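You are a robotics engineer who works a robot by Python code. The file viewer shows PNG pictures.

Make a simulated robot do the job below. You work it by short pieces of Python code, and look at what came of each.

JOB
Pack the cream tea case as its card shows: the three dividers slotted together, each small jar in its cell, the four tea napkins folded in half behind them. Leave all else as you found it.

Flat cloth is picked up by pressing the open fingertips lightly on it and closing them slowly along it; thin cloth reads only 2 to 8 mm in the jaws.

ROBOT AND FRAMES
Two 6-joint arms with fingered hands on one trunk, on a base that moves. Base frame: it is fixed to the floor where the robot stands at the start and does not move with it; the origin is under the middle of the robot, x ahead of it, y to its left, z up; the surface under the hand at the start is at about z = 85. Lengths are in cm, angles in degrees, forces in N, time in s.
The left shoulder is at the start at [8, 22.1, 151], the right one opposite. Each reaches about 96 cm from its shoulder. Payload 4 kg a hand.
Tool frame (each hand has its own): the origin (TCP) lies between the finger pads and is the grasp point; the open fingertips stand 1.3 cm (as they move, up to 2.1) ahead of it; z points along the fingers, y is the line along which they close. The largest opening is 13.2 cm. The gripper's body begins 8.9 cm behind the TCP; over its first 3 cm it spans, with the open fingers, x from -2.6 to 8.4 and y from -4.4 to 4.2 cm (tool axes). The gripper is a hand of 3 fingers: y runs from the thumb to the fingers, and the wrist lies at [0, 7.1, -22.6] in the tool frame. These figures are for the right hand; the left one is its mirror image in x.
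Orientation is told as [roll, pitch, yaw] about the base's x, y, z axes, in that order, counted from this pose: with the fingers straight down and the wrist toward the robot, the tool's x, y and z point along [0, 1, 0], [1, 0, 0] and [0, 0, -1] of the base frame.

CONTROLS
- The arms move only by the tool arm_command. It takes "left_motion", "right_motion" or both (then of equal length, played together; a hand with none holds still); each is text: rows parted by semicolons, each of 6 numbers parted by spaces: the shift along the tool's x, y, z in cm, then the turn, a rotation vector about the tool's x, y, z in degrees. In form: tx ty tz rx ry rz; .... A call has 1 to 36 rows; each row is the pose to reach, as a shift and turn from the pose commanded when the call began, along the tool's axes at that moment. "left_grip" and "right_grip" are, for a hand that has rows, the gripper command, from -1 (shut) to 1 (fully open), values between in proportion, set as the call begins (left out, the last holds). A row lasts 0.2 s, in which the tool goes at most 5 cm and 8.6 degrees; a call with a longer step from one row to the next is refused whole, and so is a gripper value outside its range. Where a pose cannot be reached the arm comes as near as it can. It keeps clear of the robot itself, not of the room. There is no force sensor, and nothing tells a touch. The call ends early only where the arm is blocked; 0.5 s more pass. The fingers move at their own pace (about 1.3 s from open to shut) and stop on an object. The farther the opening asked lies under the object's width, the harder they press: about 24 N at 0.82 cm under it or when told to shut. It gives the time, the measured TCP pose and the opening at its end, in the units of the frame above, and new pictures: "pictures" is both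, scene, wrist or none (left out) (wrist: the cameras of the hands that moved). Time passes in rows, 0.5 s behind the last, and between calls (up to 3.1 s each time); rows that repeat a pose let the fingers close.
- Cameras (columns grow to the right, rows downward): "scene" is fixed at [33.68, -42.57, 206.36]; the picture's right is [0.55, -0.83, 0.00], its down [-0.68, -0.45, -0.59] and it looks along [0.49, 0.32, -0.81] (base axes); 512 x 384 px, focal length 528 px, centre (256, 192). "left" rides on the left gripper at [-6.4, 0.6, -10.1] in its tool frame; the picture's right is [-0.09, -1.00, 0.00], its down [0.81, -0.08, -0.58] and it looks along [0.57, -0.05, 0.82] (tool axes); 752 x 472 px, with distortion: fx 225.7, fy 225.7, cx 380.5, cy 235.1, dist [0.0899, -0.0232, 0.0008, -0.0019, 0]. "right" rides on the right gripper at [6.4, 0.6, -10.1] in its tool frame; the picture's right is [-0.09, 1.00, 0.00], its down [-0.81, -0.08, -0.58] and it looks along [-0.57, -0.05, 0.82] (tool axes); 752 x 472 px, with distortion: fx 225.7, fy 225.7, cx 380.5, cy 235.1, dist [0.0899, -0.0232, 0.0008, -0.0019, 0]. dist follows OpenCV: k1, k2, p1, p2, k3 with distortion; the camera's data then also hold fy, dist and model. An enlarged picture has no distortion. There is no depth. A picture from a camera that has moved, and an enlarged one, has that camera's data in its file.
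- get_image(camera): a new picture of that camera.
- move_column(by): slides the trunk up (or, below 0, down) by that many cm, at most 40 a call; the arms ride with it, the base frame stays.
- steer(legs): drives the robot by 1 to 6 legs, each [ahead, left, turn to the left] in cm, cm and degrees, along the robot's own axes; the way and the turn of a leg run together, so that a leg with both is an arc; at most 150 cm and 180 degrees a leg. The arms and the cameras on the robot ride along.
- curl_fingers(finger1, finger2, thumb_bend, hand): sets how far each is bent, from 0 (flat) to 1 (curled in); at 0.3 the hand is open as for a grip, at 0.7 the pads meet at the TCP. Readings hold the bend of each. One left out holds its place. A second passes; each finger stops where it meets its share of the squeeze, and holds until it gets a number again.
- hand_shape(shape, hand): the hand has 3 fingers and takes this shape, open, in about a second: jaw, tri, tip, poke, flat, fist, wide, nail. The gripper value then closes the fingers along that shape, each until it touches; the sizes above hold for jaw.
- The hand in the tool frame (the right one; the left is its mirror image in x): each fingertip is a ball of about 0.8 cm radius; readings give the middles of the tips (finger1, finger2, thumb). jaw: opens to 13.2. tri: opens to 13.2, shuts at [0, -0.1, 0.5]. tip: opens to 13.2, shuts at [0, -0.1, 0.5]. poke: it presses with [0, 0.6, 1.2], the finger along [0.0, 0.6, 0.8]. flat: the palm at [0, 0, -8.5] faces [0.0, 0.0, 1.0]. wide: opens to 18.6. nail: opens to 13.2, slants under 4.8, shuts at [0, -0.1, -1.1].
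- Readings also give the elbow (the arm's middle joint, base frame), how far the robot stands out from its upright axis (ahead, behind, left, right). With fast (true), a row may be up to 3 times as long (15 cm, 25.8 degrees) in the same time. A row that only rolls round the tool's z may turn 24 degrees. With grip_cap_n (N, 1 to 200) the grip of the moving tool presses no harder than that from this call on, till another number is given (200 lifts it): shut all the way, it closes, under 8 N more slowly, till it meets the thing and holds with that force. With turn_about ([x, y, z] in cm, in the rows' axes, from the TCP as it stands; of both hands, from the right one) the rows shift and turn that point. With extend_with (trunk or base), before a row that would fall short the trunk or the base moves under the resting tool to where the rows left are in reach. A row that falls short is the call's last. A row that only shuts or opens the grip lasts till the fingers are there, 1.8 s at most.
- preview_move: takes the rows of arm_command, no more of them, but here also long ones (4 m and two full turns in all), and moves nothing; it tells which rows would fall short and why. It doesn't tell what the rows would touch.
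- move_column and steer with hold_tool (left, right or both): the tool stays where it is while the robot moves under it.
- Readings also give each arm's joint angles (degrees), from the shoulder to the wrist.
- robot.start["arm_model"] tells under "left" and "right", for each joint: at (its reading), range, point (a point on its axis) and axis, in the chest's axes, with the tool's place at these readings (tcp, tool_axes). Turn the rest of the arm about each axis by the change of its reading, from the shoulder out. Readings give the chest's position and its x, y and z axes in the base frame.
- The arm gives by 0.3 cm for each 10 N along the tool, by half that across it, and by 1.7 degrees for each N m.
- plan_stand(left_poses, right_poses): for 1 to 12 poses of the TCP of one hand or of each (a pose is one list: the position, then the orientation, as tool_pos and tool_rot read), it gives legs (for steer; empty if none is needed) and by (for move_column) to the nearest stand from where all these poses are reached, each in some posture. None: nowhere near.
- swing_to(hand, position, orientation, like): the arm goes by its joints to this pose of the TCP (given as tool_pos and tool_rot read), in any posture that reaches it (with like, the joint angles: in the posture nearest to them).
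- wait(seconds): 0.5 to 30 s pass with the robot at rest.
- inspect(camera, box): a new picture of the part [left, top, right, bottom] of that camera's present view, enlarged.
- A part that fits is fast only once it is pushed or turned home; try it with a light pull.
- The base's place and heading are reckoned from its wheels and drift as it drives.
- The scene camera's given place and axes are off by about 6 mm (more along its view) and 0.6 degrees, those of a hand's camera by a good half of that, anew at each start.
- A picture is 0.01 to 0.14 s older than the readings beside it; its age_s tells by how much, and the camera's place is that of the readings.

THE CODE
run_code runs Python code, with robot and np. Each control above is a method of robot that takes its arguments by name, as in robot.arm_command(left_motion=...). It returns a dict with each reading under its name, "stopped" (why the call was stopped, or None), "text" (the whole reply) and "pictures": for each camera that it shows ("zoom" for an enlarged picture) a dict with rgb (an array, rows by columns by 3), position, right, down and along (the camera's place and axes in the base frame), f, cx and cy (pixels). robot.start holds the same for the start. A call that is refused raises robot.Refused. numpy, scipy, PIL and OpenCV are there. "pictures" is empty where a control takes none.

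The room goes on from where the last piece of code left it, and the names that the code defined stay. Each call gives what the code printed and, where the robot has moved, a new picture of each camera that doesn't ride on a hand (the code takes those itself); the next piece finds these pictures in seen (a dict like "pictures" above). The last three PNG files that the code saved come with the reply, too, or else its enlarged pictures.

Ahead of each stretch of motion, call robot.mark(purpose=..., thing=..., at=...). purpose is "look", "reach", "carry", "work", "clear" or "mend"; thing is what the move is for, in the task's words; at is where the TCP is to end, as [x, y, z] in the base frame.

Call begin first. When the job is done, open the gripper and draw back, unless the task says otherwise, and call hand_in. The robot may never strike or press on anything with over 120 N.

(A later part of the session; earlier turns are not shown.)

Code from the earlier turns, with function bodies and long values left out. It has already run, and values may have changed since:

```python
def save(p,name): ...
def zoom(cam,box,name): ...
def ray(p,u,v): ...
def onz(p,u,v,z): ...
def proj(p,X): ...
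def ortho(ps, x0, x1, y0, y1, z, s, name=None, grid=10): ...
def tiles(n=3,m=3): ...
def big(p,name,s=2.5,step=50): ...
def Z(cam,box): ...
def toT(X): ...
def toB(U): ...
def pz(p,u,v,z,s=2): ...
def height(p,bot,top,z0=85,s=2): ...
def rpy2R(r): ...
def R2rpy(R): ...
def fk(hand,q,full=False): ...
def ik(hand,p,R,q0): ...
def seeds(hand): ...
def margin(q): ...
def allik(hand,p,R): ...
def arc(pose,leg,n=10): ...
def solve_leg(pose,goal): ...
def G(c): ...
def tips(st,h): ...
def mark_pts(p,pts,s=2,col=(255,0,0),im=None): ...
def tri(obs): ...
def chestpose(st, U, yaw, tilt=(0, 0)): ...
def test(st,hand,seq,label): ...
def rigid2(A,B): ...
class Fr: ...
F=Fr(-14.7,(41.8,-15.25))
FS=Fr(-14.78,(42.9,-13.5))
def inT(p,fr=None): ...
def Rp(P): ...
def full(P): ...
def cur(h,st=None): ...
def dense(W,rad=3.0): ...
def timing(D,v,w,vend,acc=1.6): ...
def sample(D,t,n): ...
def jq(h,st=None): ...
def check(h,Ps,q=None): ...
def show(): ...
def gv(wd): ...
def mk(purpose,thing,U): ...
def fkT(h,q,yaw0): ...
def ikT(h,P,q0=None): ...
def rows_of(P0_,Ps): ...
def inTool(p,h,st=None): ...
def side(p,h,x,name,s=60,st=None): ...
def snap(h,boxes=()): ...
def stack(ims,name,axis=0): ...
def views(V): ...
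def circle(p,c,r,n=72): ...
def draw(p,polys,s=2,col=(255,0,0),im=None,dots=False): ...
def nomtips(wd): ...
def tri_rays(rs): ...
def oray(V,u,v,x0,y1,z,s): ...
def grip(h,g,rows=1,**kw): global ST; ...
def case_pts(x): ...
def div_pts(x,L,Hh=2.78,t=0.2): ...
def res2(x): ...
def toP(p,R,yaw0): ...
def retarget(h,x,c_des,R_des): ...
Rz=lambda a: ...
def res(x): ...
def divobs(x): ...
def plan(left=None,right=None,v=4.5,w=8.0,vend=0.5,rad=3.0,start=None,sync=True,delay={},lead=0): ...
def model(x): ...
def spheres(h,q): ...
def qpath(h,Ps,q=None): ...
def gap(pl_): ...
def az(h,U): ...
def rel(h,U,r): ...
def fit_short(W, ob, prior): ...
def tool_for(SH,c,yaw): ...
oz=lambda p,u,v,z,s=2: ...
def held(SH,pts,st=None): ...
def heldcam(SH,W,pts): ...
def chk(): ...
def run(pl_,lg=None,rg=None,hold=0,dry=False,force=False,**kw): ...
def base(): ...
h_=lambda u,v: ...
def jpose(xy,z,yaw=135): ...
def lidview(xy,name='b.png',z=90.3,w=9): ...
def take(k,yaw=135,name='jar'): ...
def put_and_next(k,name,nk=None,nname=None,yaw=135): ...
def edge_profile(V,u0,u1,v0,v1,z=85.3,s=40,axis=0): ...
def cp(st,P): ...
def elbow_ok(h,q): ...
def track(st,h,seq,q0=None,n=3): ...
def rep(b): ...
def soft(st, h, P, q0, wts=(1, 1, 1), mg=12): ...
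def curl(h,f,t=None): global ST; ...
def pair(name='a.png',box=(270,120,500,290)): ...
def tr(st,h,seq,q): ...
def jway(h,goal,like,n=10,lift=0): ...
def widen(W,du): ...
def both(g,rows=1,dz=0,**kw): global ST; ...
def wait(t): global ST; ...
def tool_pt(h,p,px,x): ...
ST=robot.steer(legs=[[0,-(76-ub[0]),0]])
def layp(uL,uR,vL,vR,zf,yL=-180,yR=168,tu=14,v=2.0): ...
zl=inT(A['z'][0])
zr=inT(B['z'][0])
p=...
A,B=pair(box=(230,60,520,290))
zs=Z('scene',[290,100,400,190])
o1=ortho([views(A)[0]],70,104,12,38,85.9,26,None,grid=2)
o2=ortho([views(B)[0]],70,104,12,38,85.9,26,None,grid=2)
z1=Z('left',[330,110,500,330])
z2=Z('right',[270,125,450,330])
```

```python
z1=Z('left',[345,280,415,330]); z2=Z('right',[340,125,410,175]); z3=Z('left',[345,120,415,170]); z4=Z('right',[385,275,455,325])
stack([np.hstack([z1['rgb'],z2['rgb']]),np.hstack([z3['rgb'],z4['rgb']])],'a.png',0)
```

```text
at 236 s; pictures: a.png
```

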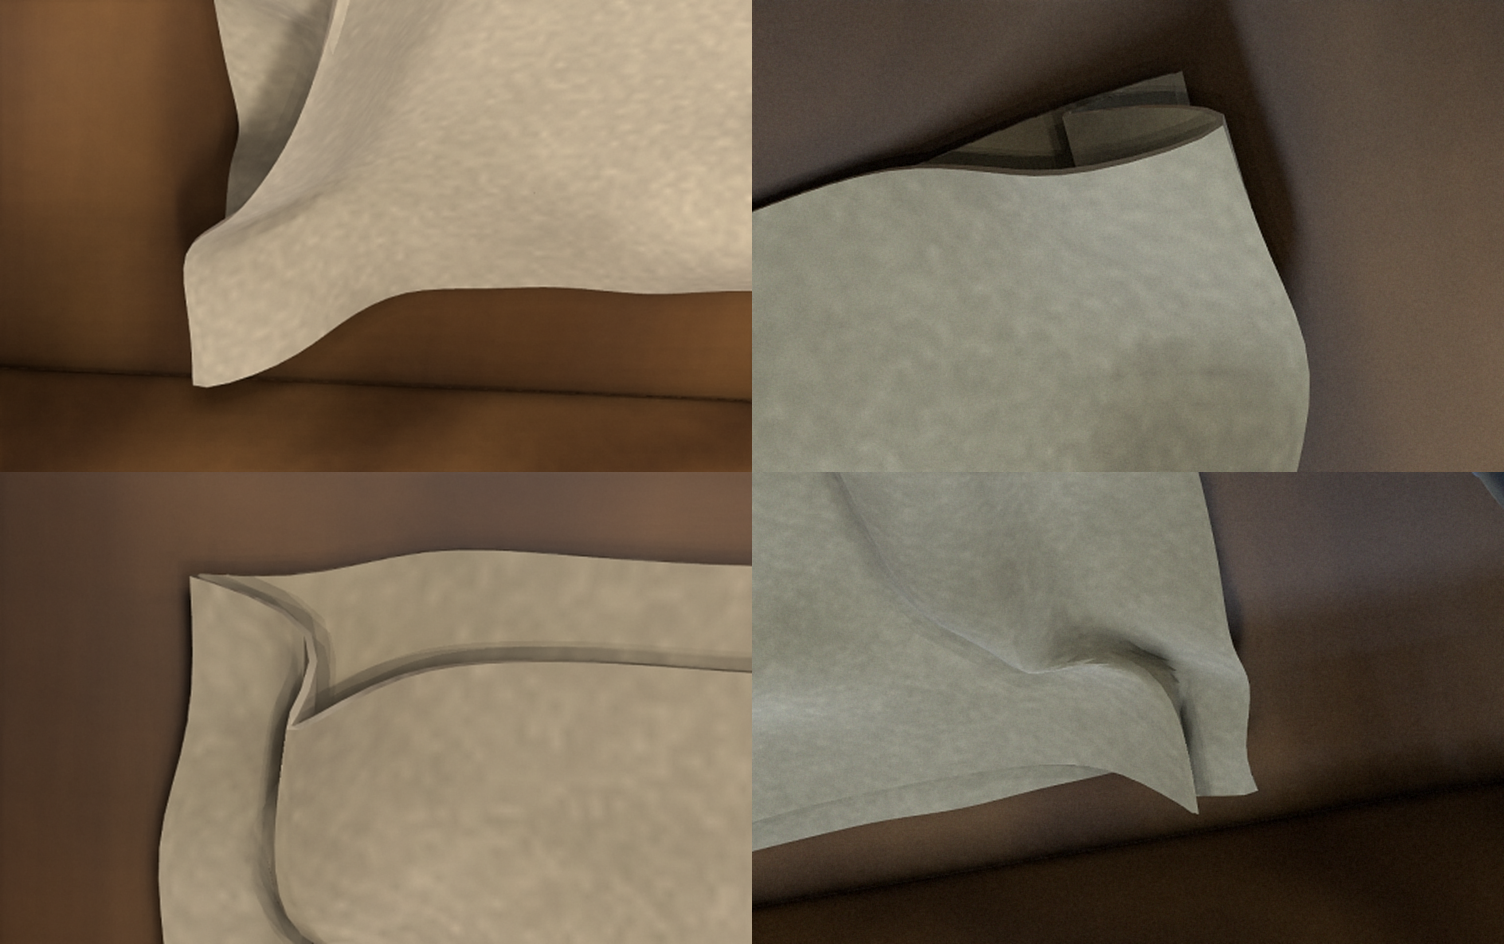

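```python
zs=[inT(Z('scene',b),FS) for b in ([120,150,280,280],[35,200,195,345],[95,270,260,384])]
ortho(zs,-4,58,-2,58,85.2,17,'a.png',grid=5)
for ub in (38,40,42,44):
  st=(ub,-25,152.8)
  for sk in (0,4):
    print(ub,sk,'R',tr(st,'right',[[49.8,40.8,95,180-sk,0,0],[49.8,40.8,86.3,180-sk,-0.7,0]],jq('right')),'L',tr(st,'left',[[30,40.8,95,-180+sk,0,0],[30,40.8,86.3,-180+sk,-0.7,0]],jq('left')))
```

```text
38 0 R err 0.0 margin 7 elbow 31 [ -12   20   73   -9  -55 -166] [ -12   24   53  -12  -39 -162] L err 0.0 margin 13 elbow 31 [ -16   22   71  -12  -55 -161] [ -16   26   50  -16  -39 -155]
38 4 R err 0.0 margin 13 elbow 31 [ -12   21   73  -13  -55 -160] [ -12   24   52  -16  -40 -155] L err 0.0 margin 18 elbow 31 [ -16   22   70  -16  -56 -155] [ -16   27   49  -20  -40 -149]
40 0 R err 0.0 margin 10 elbow 31 [ -14   21   72  -11  -55 -163] [ -14   25   51  -14  -39 -158] L err 0.0 margin 10 elbow 31 [ -14   21   72  -11  -55 -163] [ -14   25   51  -14  -39 -159]
40 4 R err 0.0 margin 16 elbow 31 [ -14   21   72  -14  -56 -158] [ -14   25   51  -18  -40 -152] L err 0.0 margin 16 elbow 31 [ -14   21   72  -14  -56 -158] [ -14   25   51  -18  -40 -152]
42 0 R err 0.0 margin 13 elbow 31 [ -16   22   71  -12  -55 -160] [ -16   26   49  -16  -39 -155] L err 0.0 margin 7 elbow 31 [ -11   20   73   -9  -55 -166] [ -11   24   53  -11  -39 -162]
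42 4 R err 0.0 margin 19 elbow 31 [ -16   22   70  -16  -56 -155] [ -16   27   49  -20  -40 -148] L err 0.0 margin 13 elbow 31 [ -12   21   73  -12  -55 -161] [ -12   24   53  -16  -40 -155]
44 0 R err 0.0 margin 16 elbow 32 [ -18   23   69  -14  -55 -158] [ -18   28   47  -18  -39 -151] L err 0.0 margin 4 elbow 31 [  -9   20   74   -7  -55 -169] [  -9   23   54   -9  -39 -166]
44 4 R err 0.0 margin 22 elbow 32 [ -19   23   69  -17  -56 -152] [ -18   28   46  -22  -40 -145] L err 0.0 margin 10 elbow 31 [ -10   20   74  -11  -55 -163] [ -10   24   54  -14  -40 -159]
at 236 s; pictures: a.png
```

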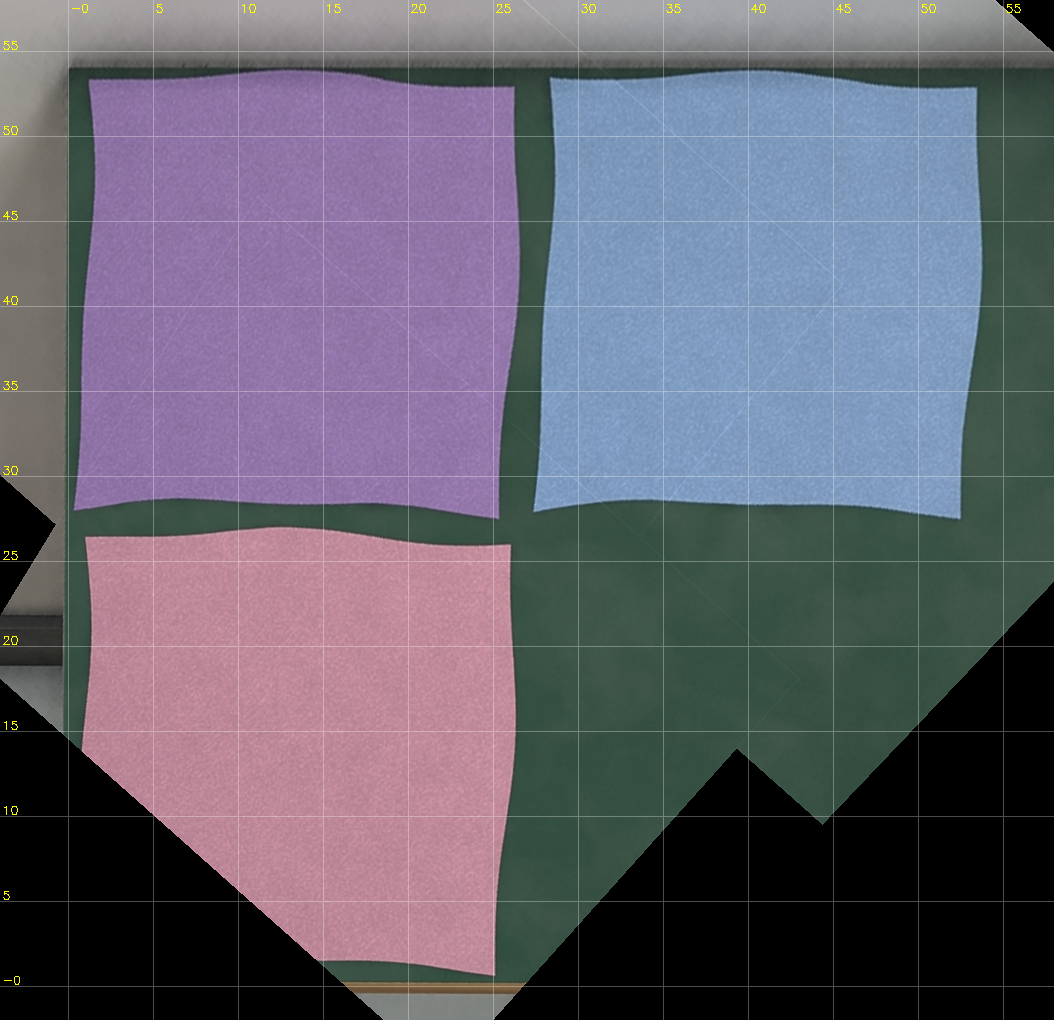

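```python
ub=F.T(ST['robot x, y, heading'][:2]+[0])
mk('reach','blue tea napkin',[51.0,40.3,90])
ST=robot.steer(legs=[[0,ub[0]-41.5,0]]); base(); show()
p=plan(left=[[31.5,38.5,94,-179,-0.7,0],[30.7,40.8,90,-179,-0.7,0]],right=[[51.7,38.1,94,178,-0.7,0],[51.0,40.3,90,179,-0.7,0]],v=4,rad=4)
print(gap(p))
run(p,lg=gv(4.7),rg=gv(4.7))
A,B=pair()
o1=ortho([views(A)[0]],22,58,24,56,85.2,24,None,grid=2); o2=ortho([views(B)[0]],22,58,24,56,85.2,24,None,grid=2)
stack([o1,o2],'b.png',1); print(ST['left_fingertips'],ST['right_fingertips'])
```

```text
base [ 41.26 -24.54   0.  ] 90.6 chest z 152.8
t 238.2 stopped None | L [  42.33   22.42   97.05 -180.      0.3     0.3 ] 2.81 | R [ 61.5   22.48  96.98 170.3   -0.03  -0.2 ] 2.92
[6.9 7.2 7.6 7.9 8.3 8.7 8.9 9.  9.1]
t 241.0 stopped None | L [  30.69   40.83   89.99 -179.     -0.5    -0.01] 4.62 | R [ 51.05  40.31  89.97 178.9   -0.6    0.11] 4.67
[[-1.17, 3.11, 0.54], [1.25, 3.11, 0.59], [-0.05, -3.31, 0.31]] [[1.24, 3.17, 0.48], [-1.17, 3.09, 0.57], [0.0, -3.17, 0.47]]
at 241 s; pictures: scene, a.png, b.png
```

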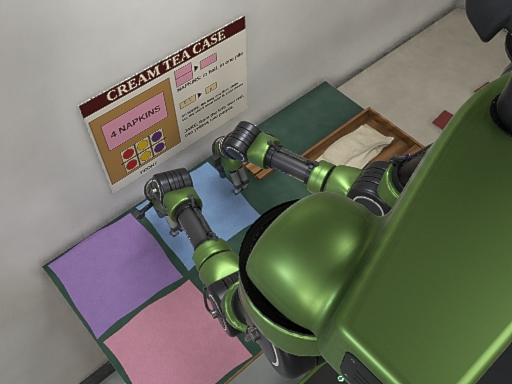

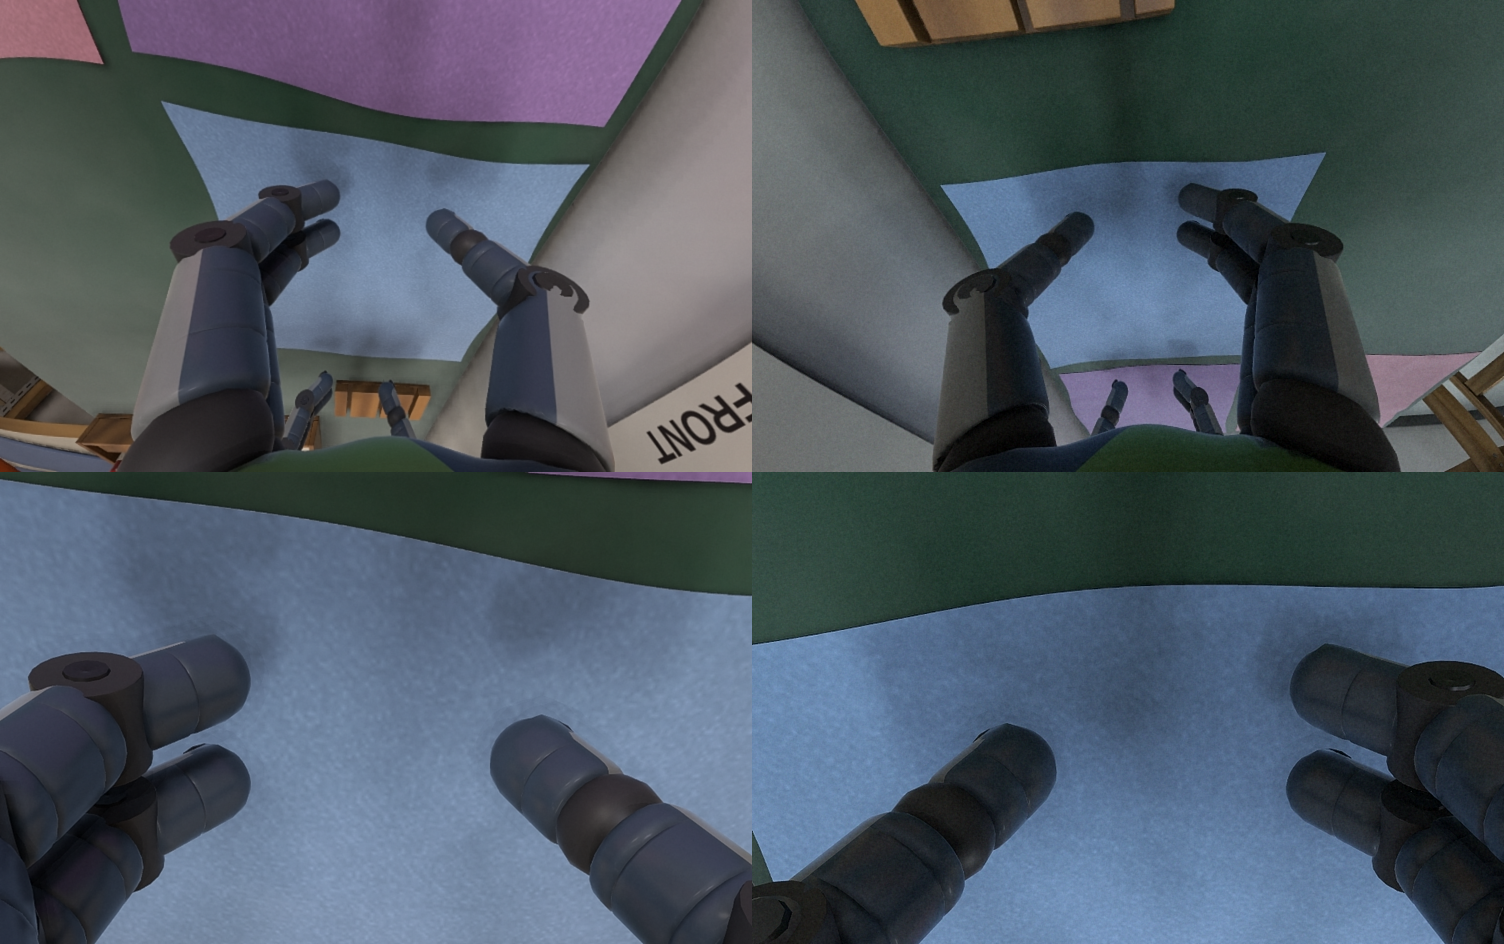

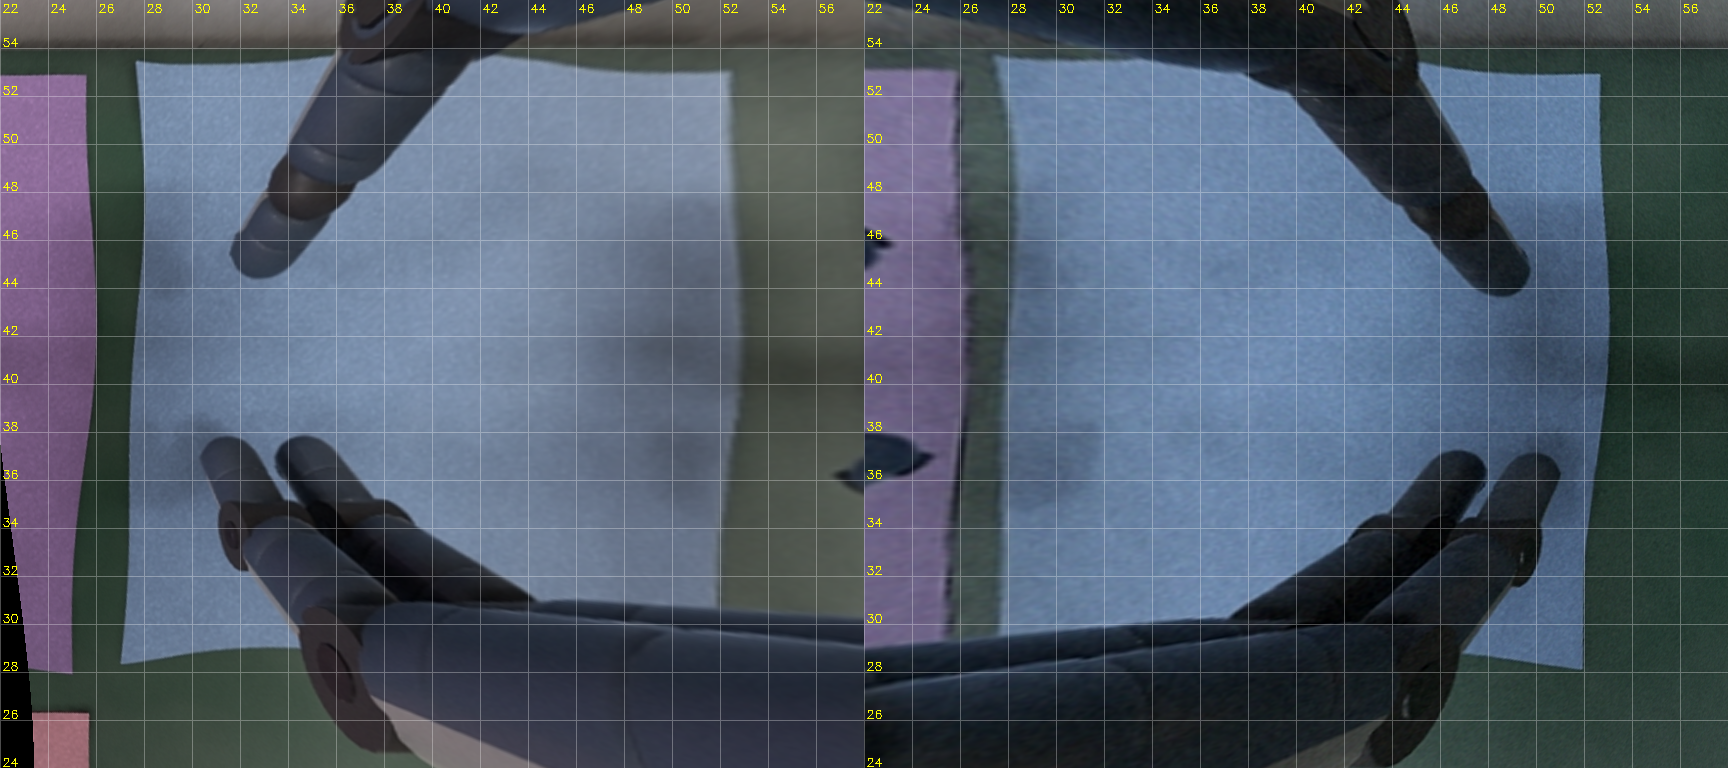

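```python
def press(L,R_,tuL=-0.8,tuR=-0.8,yL=-179,yR=179,z=86.26):
    p=plan(left=[[L[0],L[1],87.6,yL,tuL,0],[L[0],L[1],z,yL,tuL,0]],right=[[R_[0],R_[1],87.6,yR,tuR,0],[R_[0],R_[1],z,yR,tuR,0]],v=1.5,vend=0.25,rad=0.6)
    run(p); print(ST['left_fingertips'],ST['right_fingertips'])
def close4(name='a.png'):
    z1=Z('left',[325,150,445,260]); z2=Z('right',[307,150,427,260]); z3=Z('right',[335,290,435,390]); z4=Z('left',[317,290,417,390])
    stack([np.hstack([z1['rgb'],z2['rgb']]),np.hstack([z3['rgb'],z4['rgb']])],name,0)
mk('reach','blue tea napkin',[50.2,40.6,86.3])
press((30.2,41.0),(50.2,40.65),-1.7,-0.9)
both(gv(2.6),rows=3,grip_cap_n=24)
close4()
```

```text
t 242.4 stopped None | L [  30.31   41.13   86.52 -179.     -1.5    -0.03] 4.6 | R [ 50.17  40.73  86.47 178.9   -0.81  -0.28] 4.67
[[-1.17, 3.11, 0.54], [1.25, 3.11, 0.59], [0.0, -3.23, 0.4]] [[1.24, 3.17, 0.48], [-1.17, 3.09, 0.57], [0.0, -3.17, 0.47]]
t 245.1 stopped None | L [  30.32   41.13   86.57 -179.1    -1.4    -0.02] 2.42 | R [ 50.16  40.64  86.5  178.9   -0.8   -0.18] 2.62
[[-1.2, 2.04, 0.5], [1.14, 1.98, 0.41], [0.03, -2.23, 0.52]] [[1.16, 2.21, 0.6], [-1.16, 2.08, 0.52], [0.05, -2.11, 0.28]]
at 245 s; pictures: scene, a.png
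```

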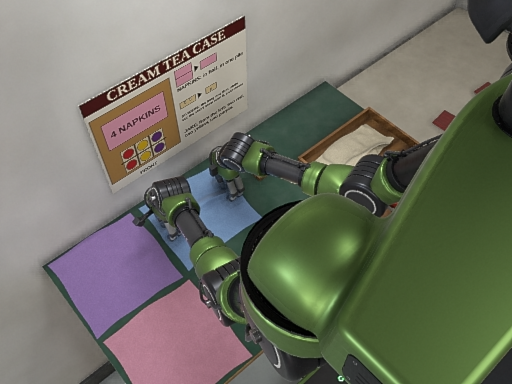

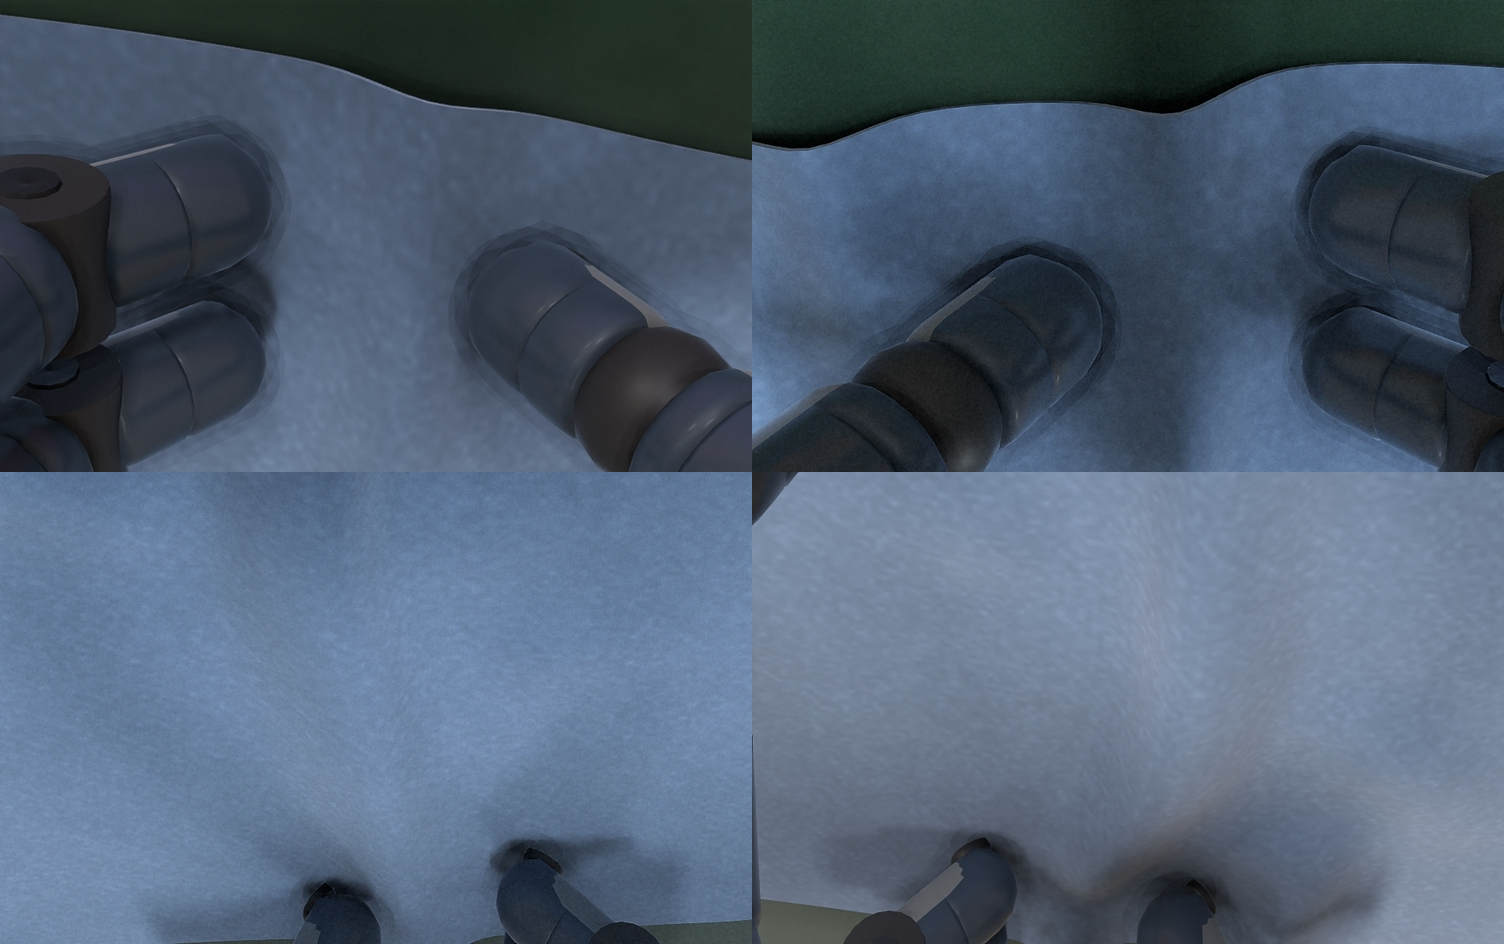

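```python
A,B=pair()
o1=ortho([views(A)[0]],22,58,24,56,85.2,24,None,grid=2); o2=ortho([views(B)[0]],22,58,24,56,85.2,24,None,grid=2)
stack([o1,o2],'b.png',1)
```

```text
at 245 s; pictures: a.png, b.png
```

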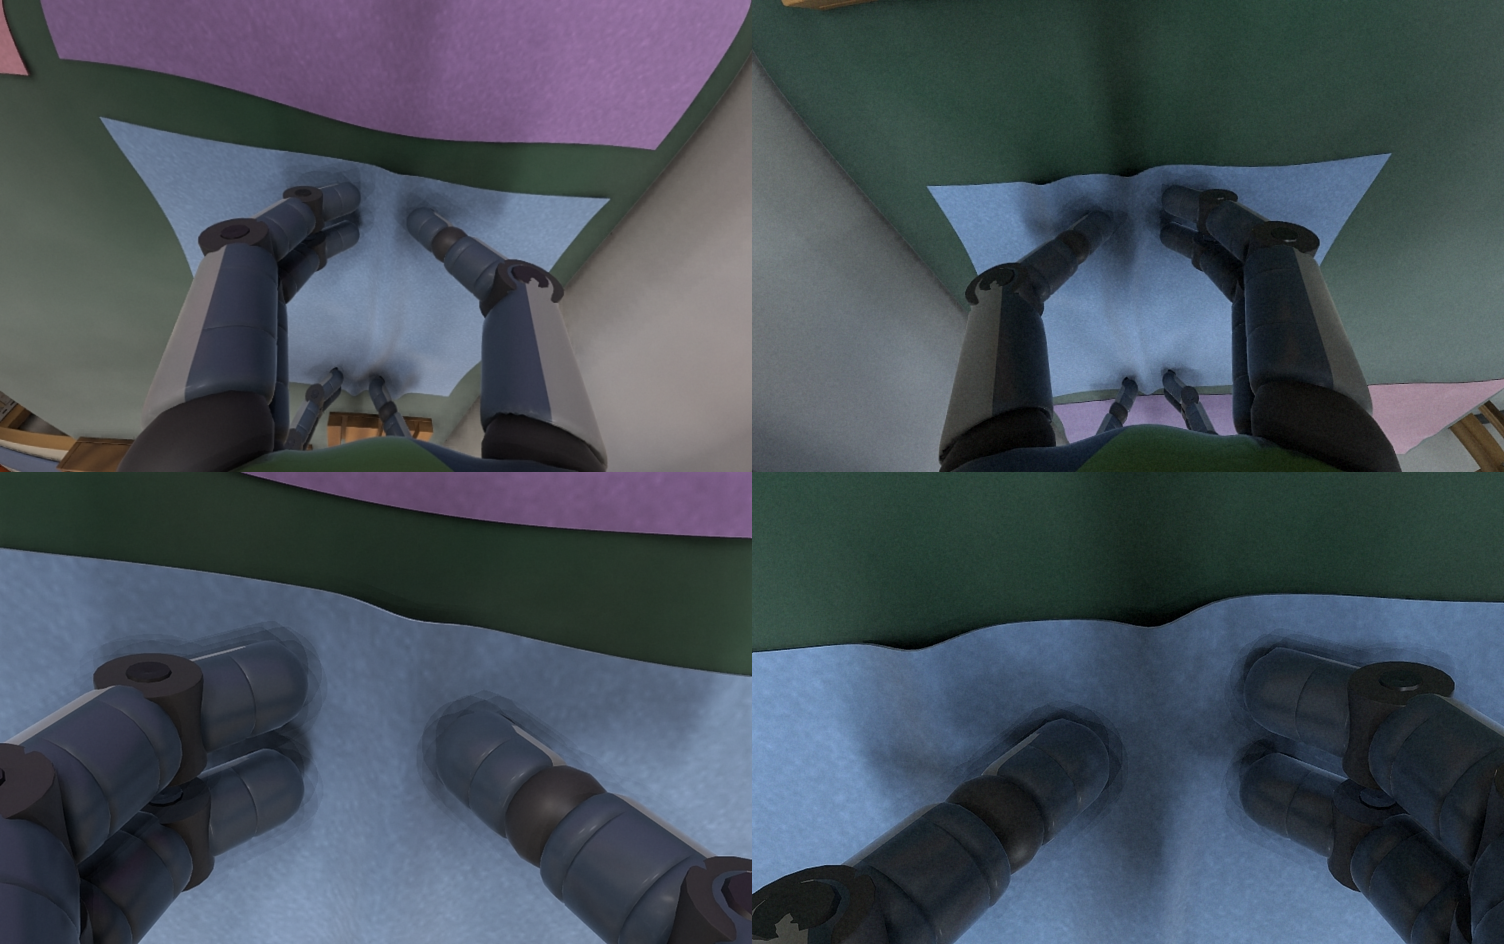

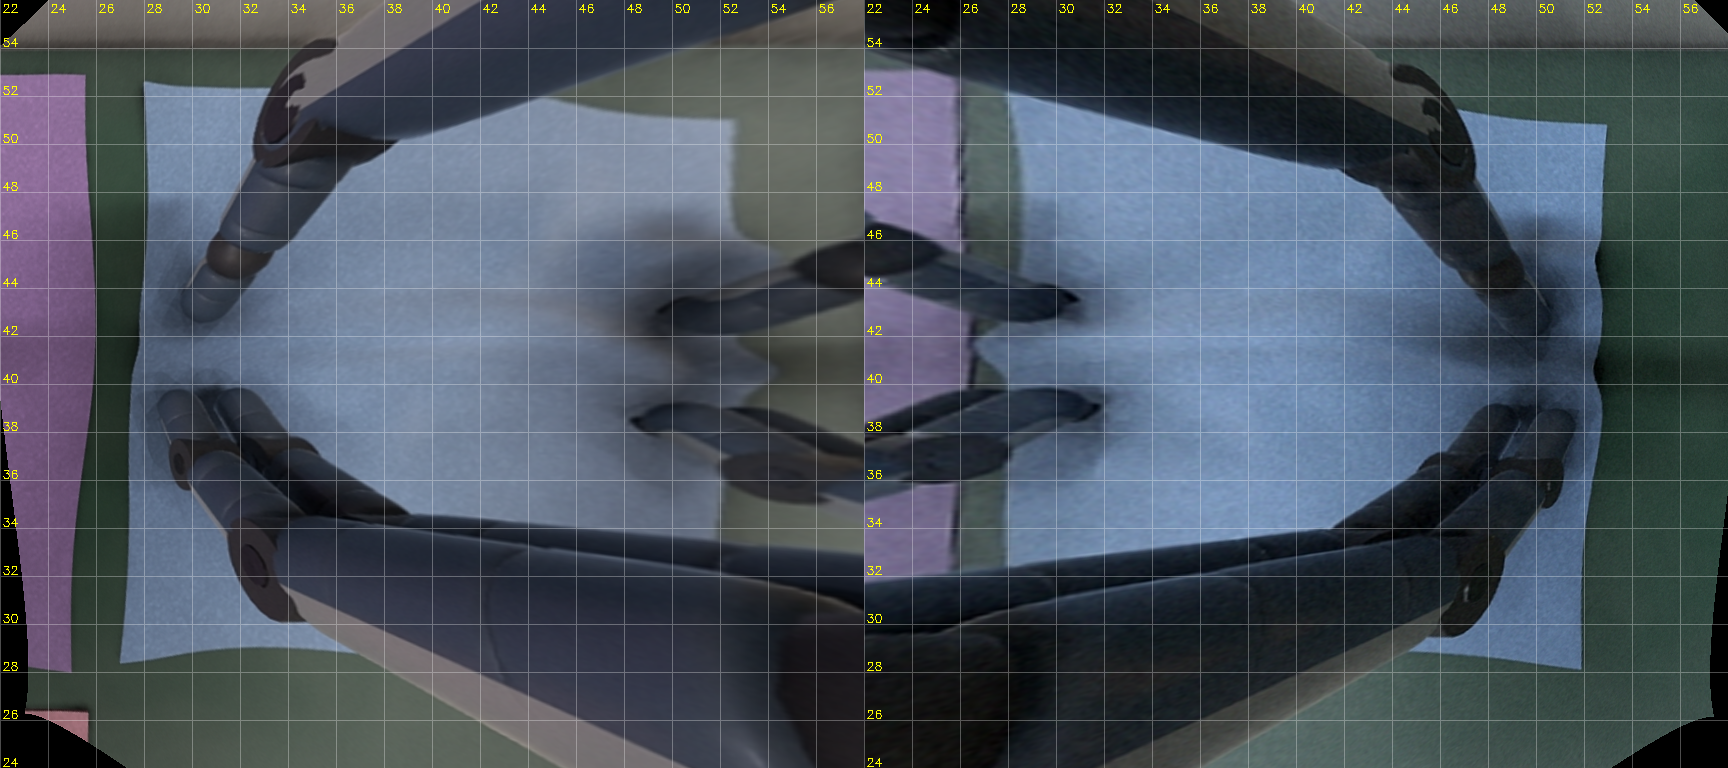

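```python
mk('work','blue tea napkin',[50.2,39.6,86.3])
m='0 0.3 0 0 0 0;0 0.7 0 0 0 0;0 1.0 0 0 0 0'
ST=robot.arm_command(left_motion=m,right_motion=m); show(); print(ST['left_fingertips'],ST['right_fingertips'])
def close4(name='a.png'):
    z1=Z('left',[325,150,445,260]); z2=Z('right',[307,150,427,260]); z3=Z('right',[335,330,455,420]); z4=Z('left',[297,330,417,420])
    stack([np.hstack([z1['rgb'],z2['rgb']]),np.hstack([z3['rgb'],z4['rgb']])],name,0)
def orth2(u0,v0,name='b.png'):
    o=[ortho([inT(G(h))],u0,u0+36,v0,v0+32,85.2,24,None,grid=2) for h in ('left','right')]; stack(o,name,1)
close4(); orth2(22,24)
```

```text
t 246.3 stopped None | L [  30.33   40.28   86.55 -179.1    -1.3    -0.02] 2.69 | R [ 50.14  39.92  86.61 178.9   -0.4   -0.19] 2.81
[[-1.2, 2.04, 0.5], [1.14, 1.98, 0.41], [0.04, -2.4, 0.47]] [[1.09, 2.07, 0.45], [-1.16, 2.08, 0.52], [0.05, -2.72, 0.52]]
at 247 s; pictures: scene, a.png, b.png
```

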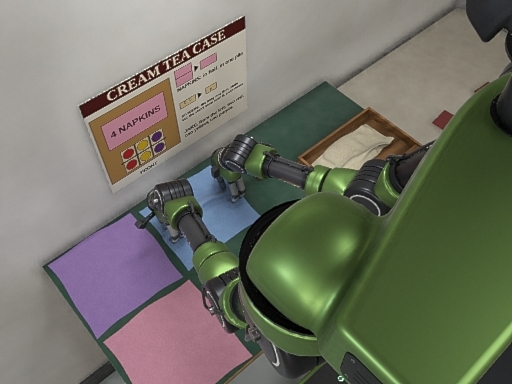

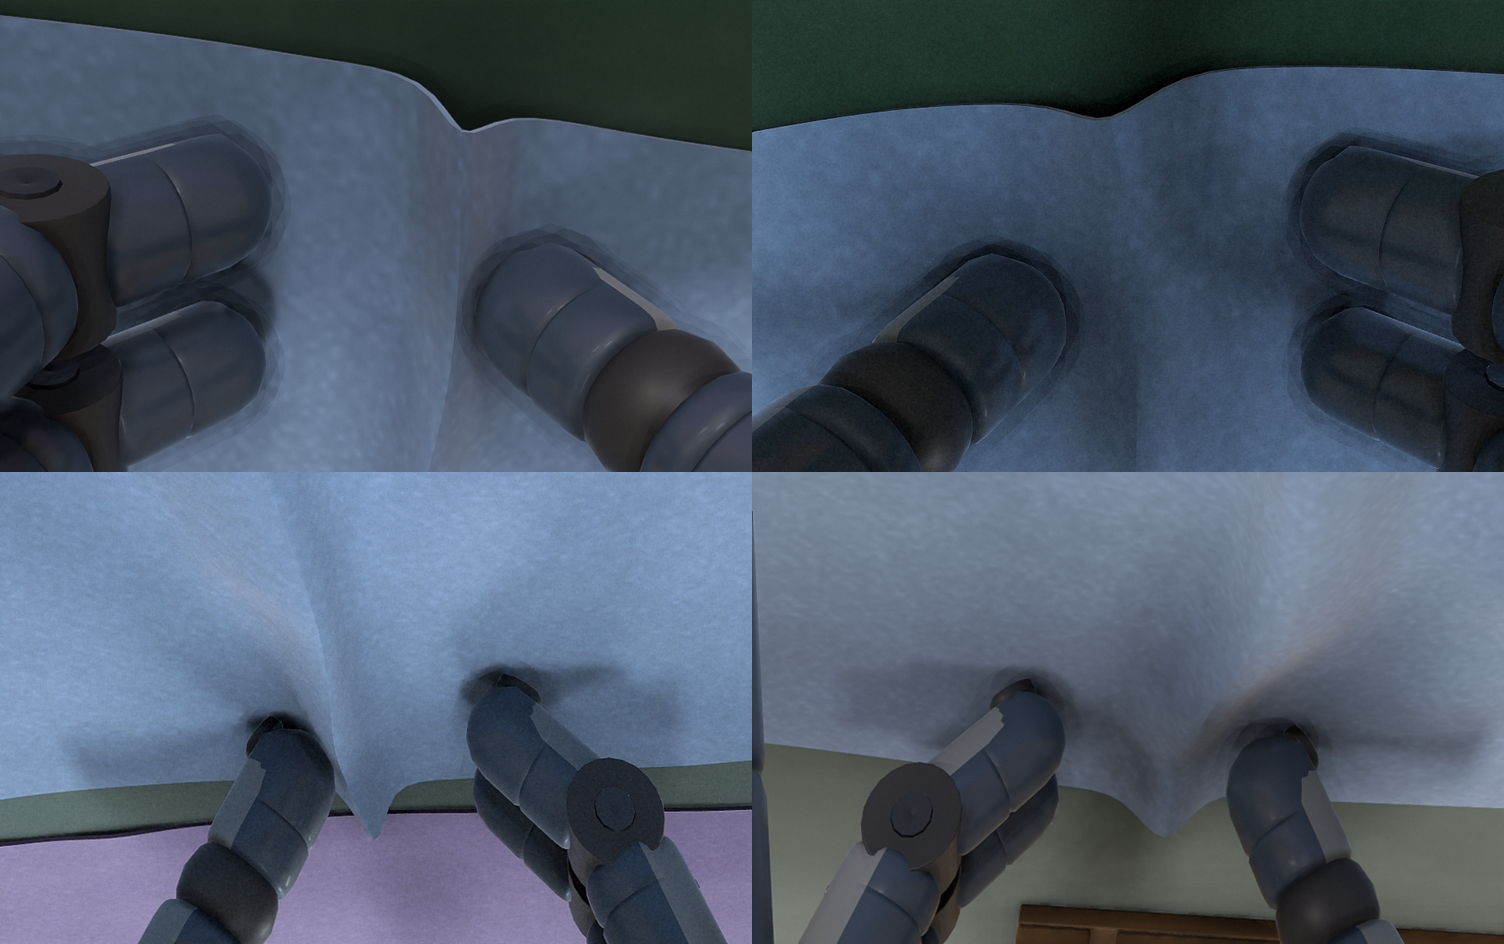

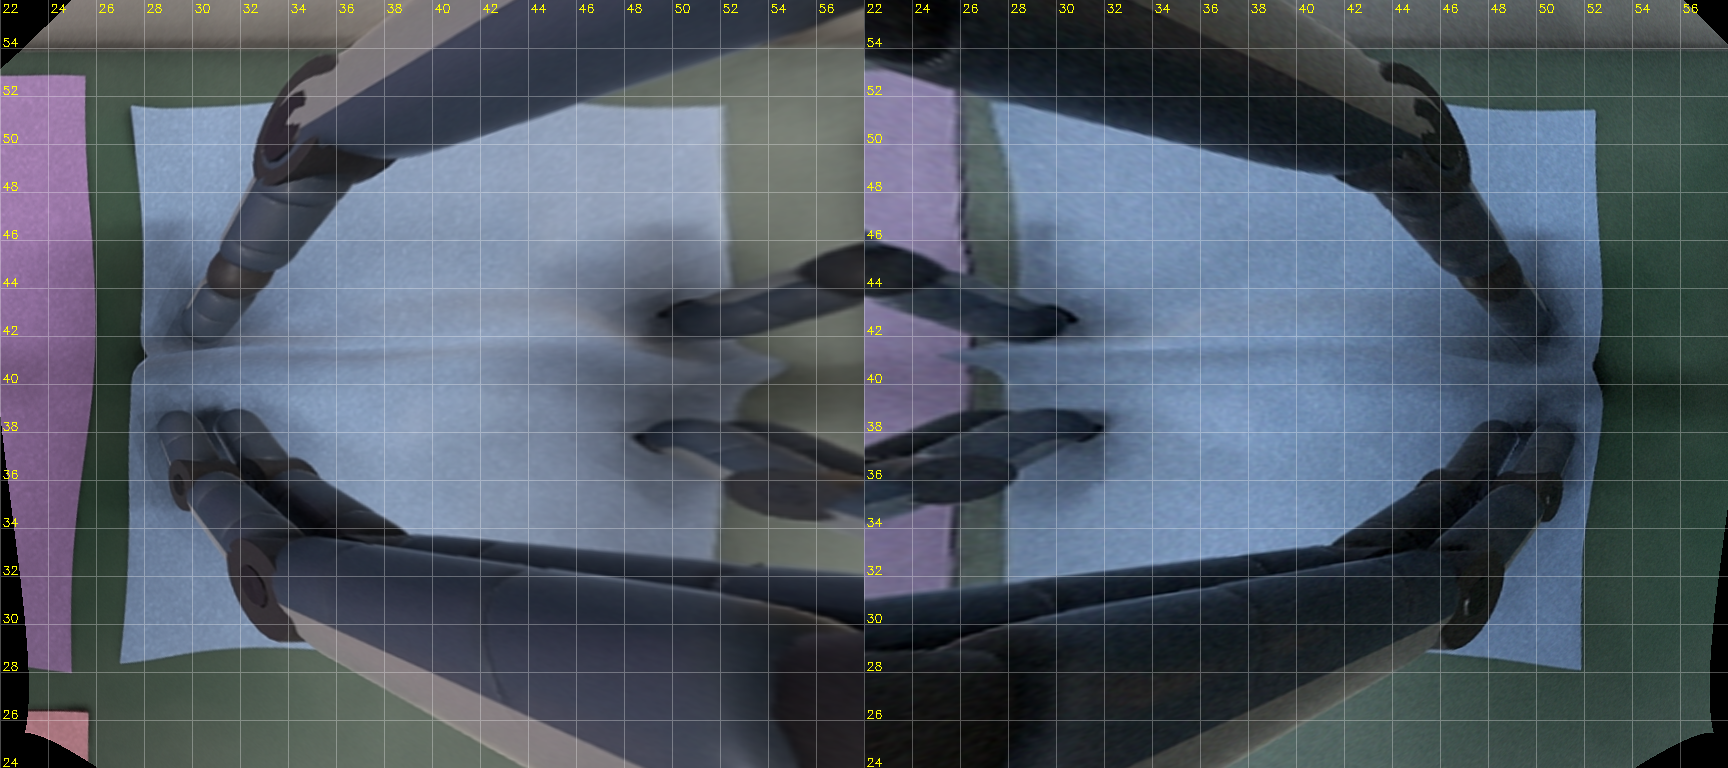

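```python
ST=robot.arm_command(left_motion='0 0 0 2.4 0 0',right_motion='0 0 0 2.4 0 0'); show(); print(ST['left_fingertips'],ST['right_fingertips'])
both(gv(0.9),rows=3,grip_cap_n=24)
close4(); orth2(22,24)
```

```text
t 247.4 stopped None | L [  30.34   40.03   86.45 -179.1     0.4    -0.19] 2.44 | R [ 50.13  39.69  86.51 178.9    1.29  -0.32] 2.53
[[-1.15, 1.91, 0.5], [1.14, 1.98, 0.41], [-0.01, -1.91, 0.3]] [[1.19, 1.98, 0.5], [-1.16, 2.03, 0.54], [-0.02, -2.0, 0.42]]
t 248.8 stopped None | L [  30.3    40.12   86.28 -179.1     0.4     0.11] 0.76 | R [ 50.12  39.74  86.33 178.9    1.3   -0.12] 0.92
[[-1.19, 0.57, 0.19], [1.15, 0.54, 0.15], [0.01, -0.2, -0.1]] [[1.23, 0.73, 0.17], [-1.24, 0.67, 0.27], [0.05, -0.29, -0.11]]
at 250 s; pictures: scene, a.png, b.png
```

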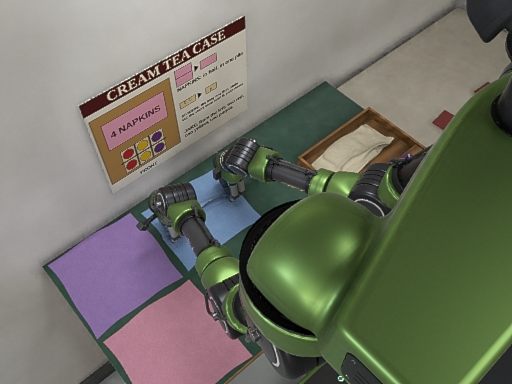

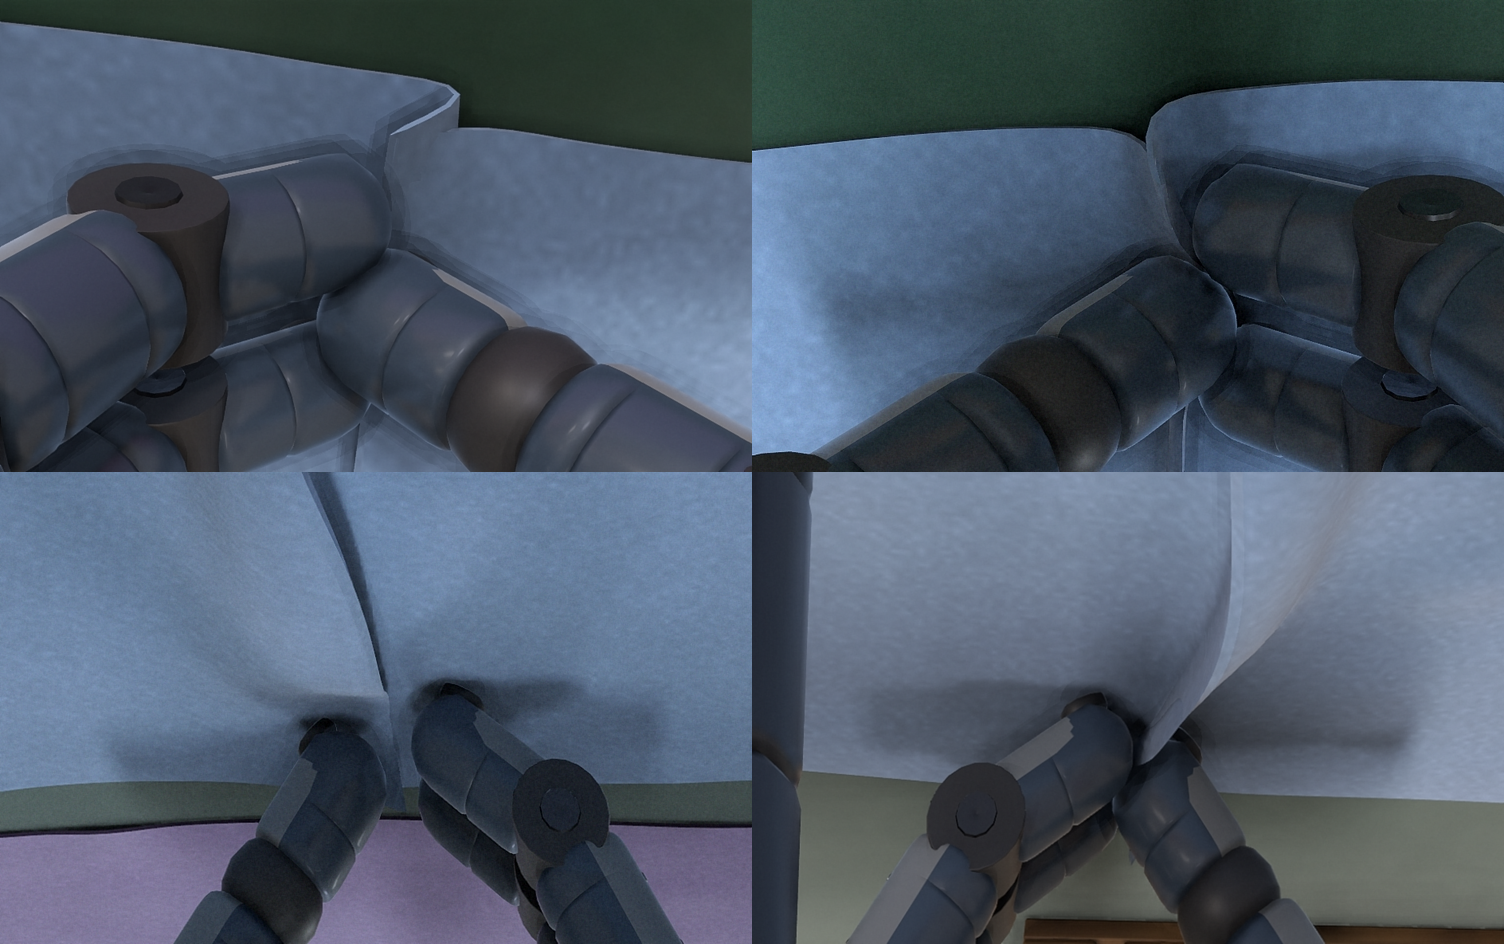

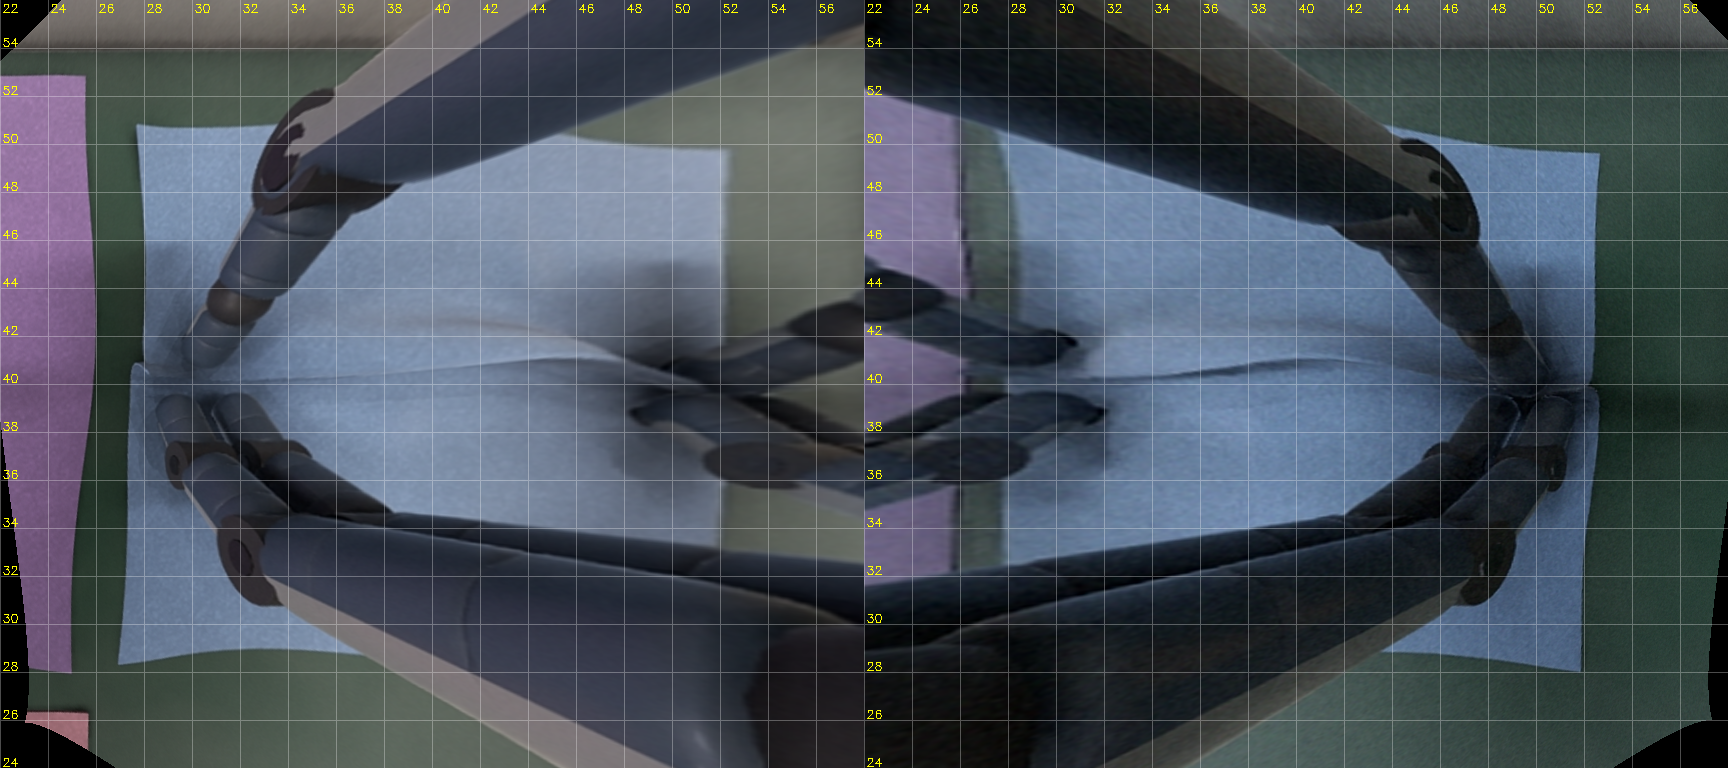

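```python
close4()
z1=Z('left',[355,165,425,225]); z3=Z('right',[370,360,420,400]); z4=Z('left',[335,360,385,400]); z2=Z('right',[327,165,397,225])
stack([np.hstack([z1['rgb'],z2['rgb']]),np.hstack([z3['rgb'],z4['rgb']])],'b.png',0)
r=robot.get_image(camera='left'); print(r['text'][:1500])
```

```text
taken
at 250 s; pictures: a.png, b.png
```

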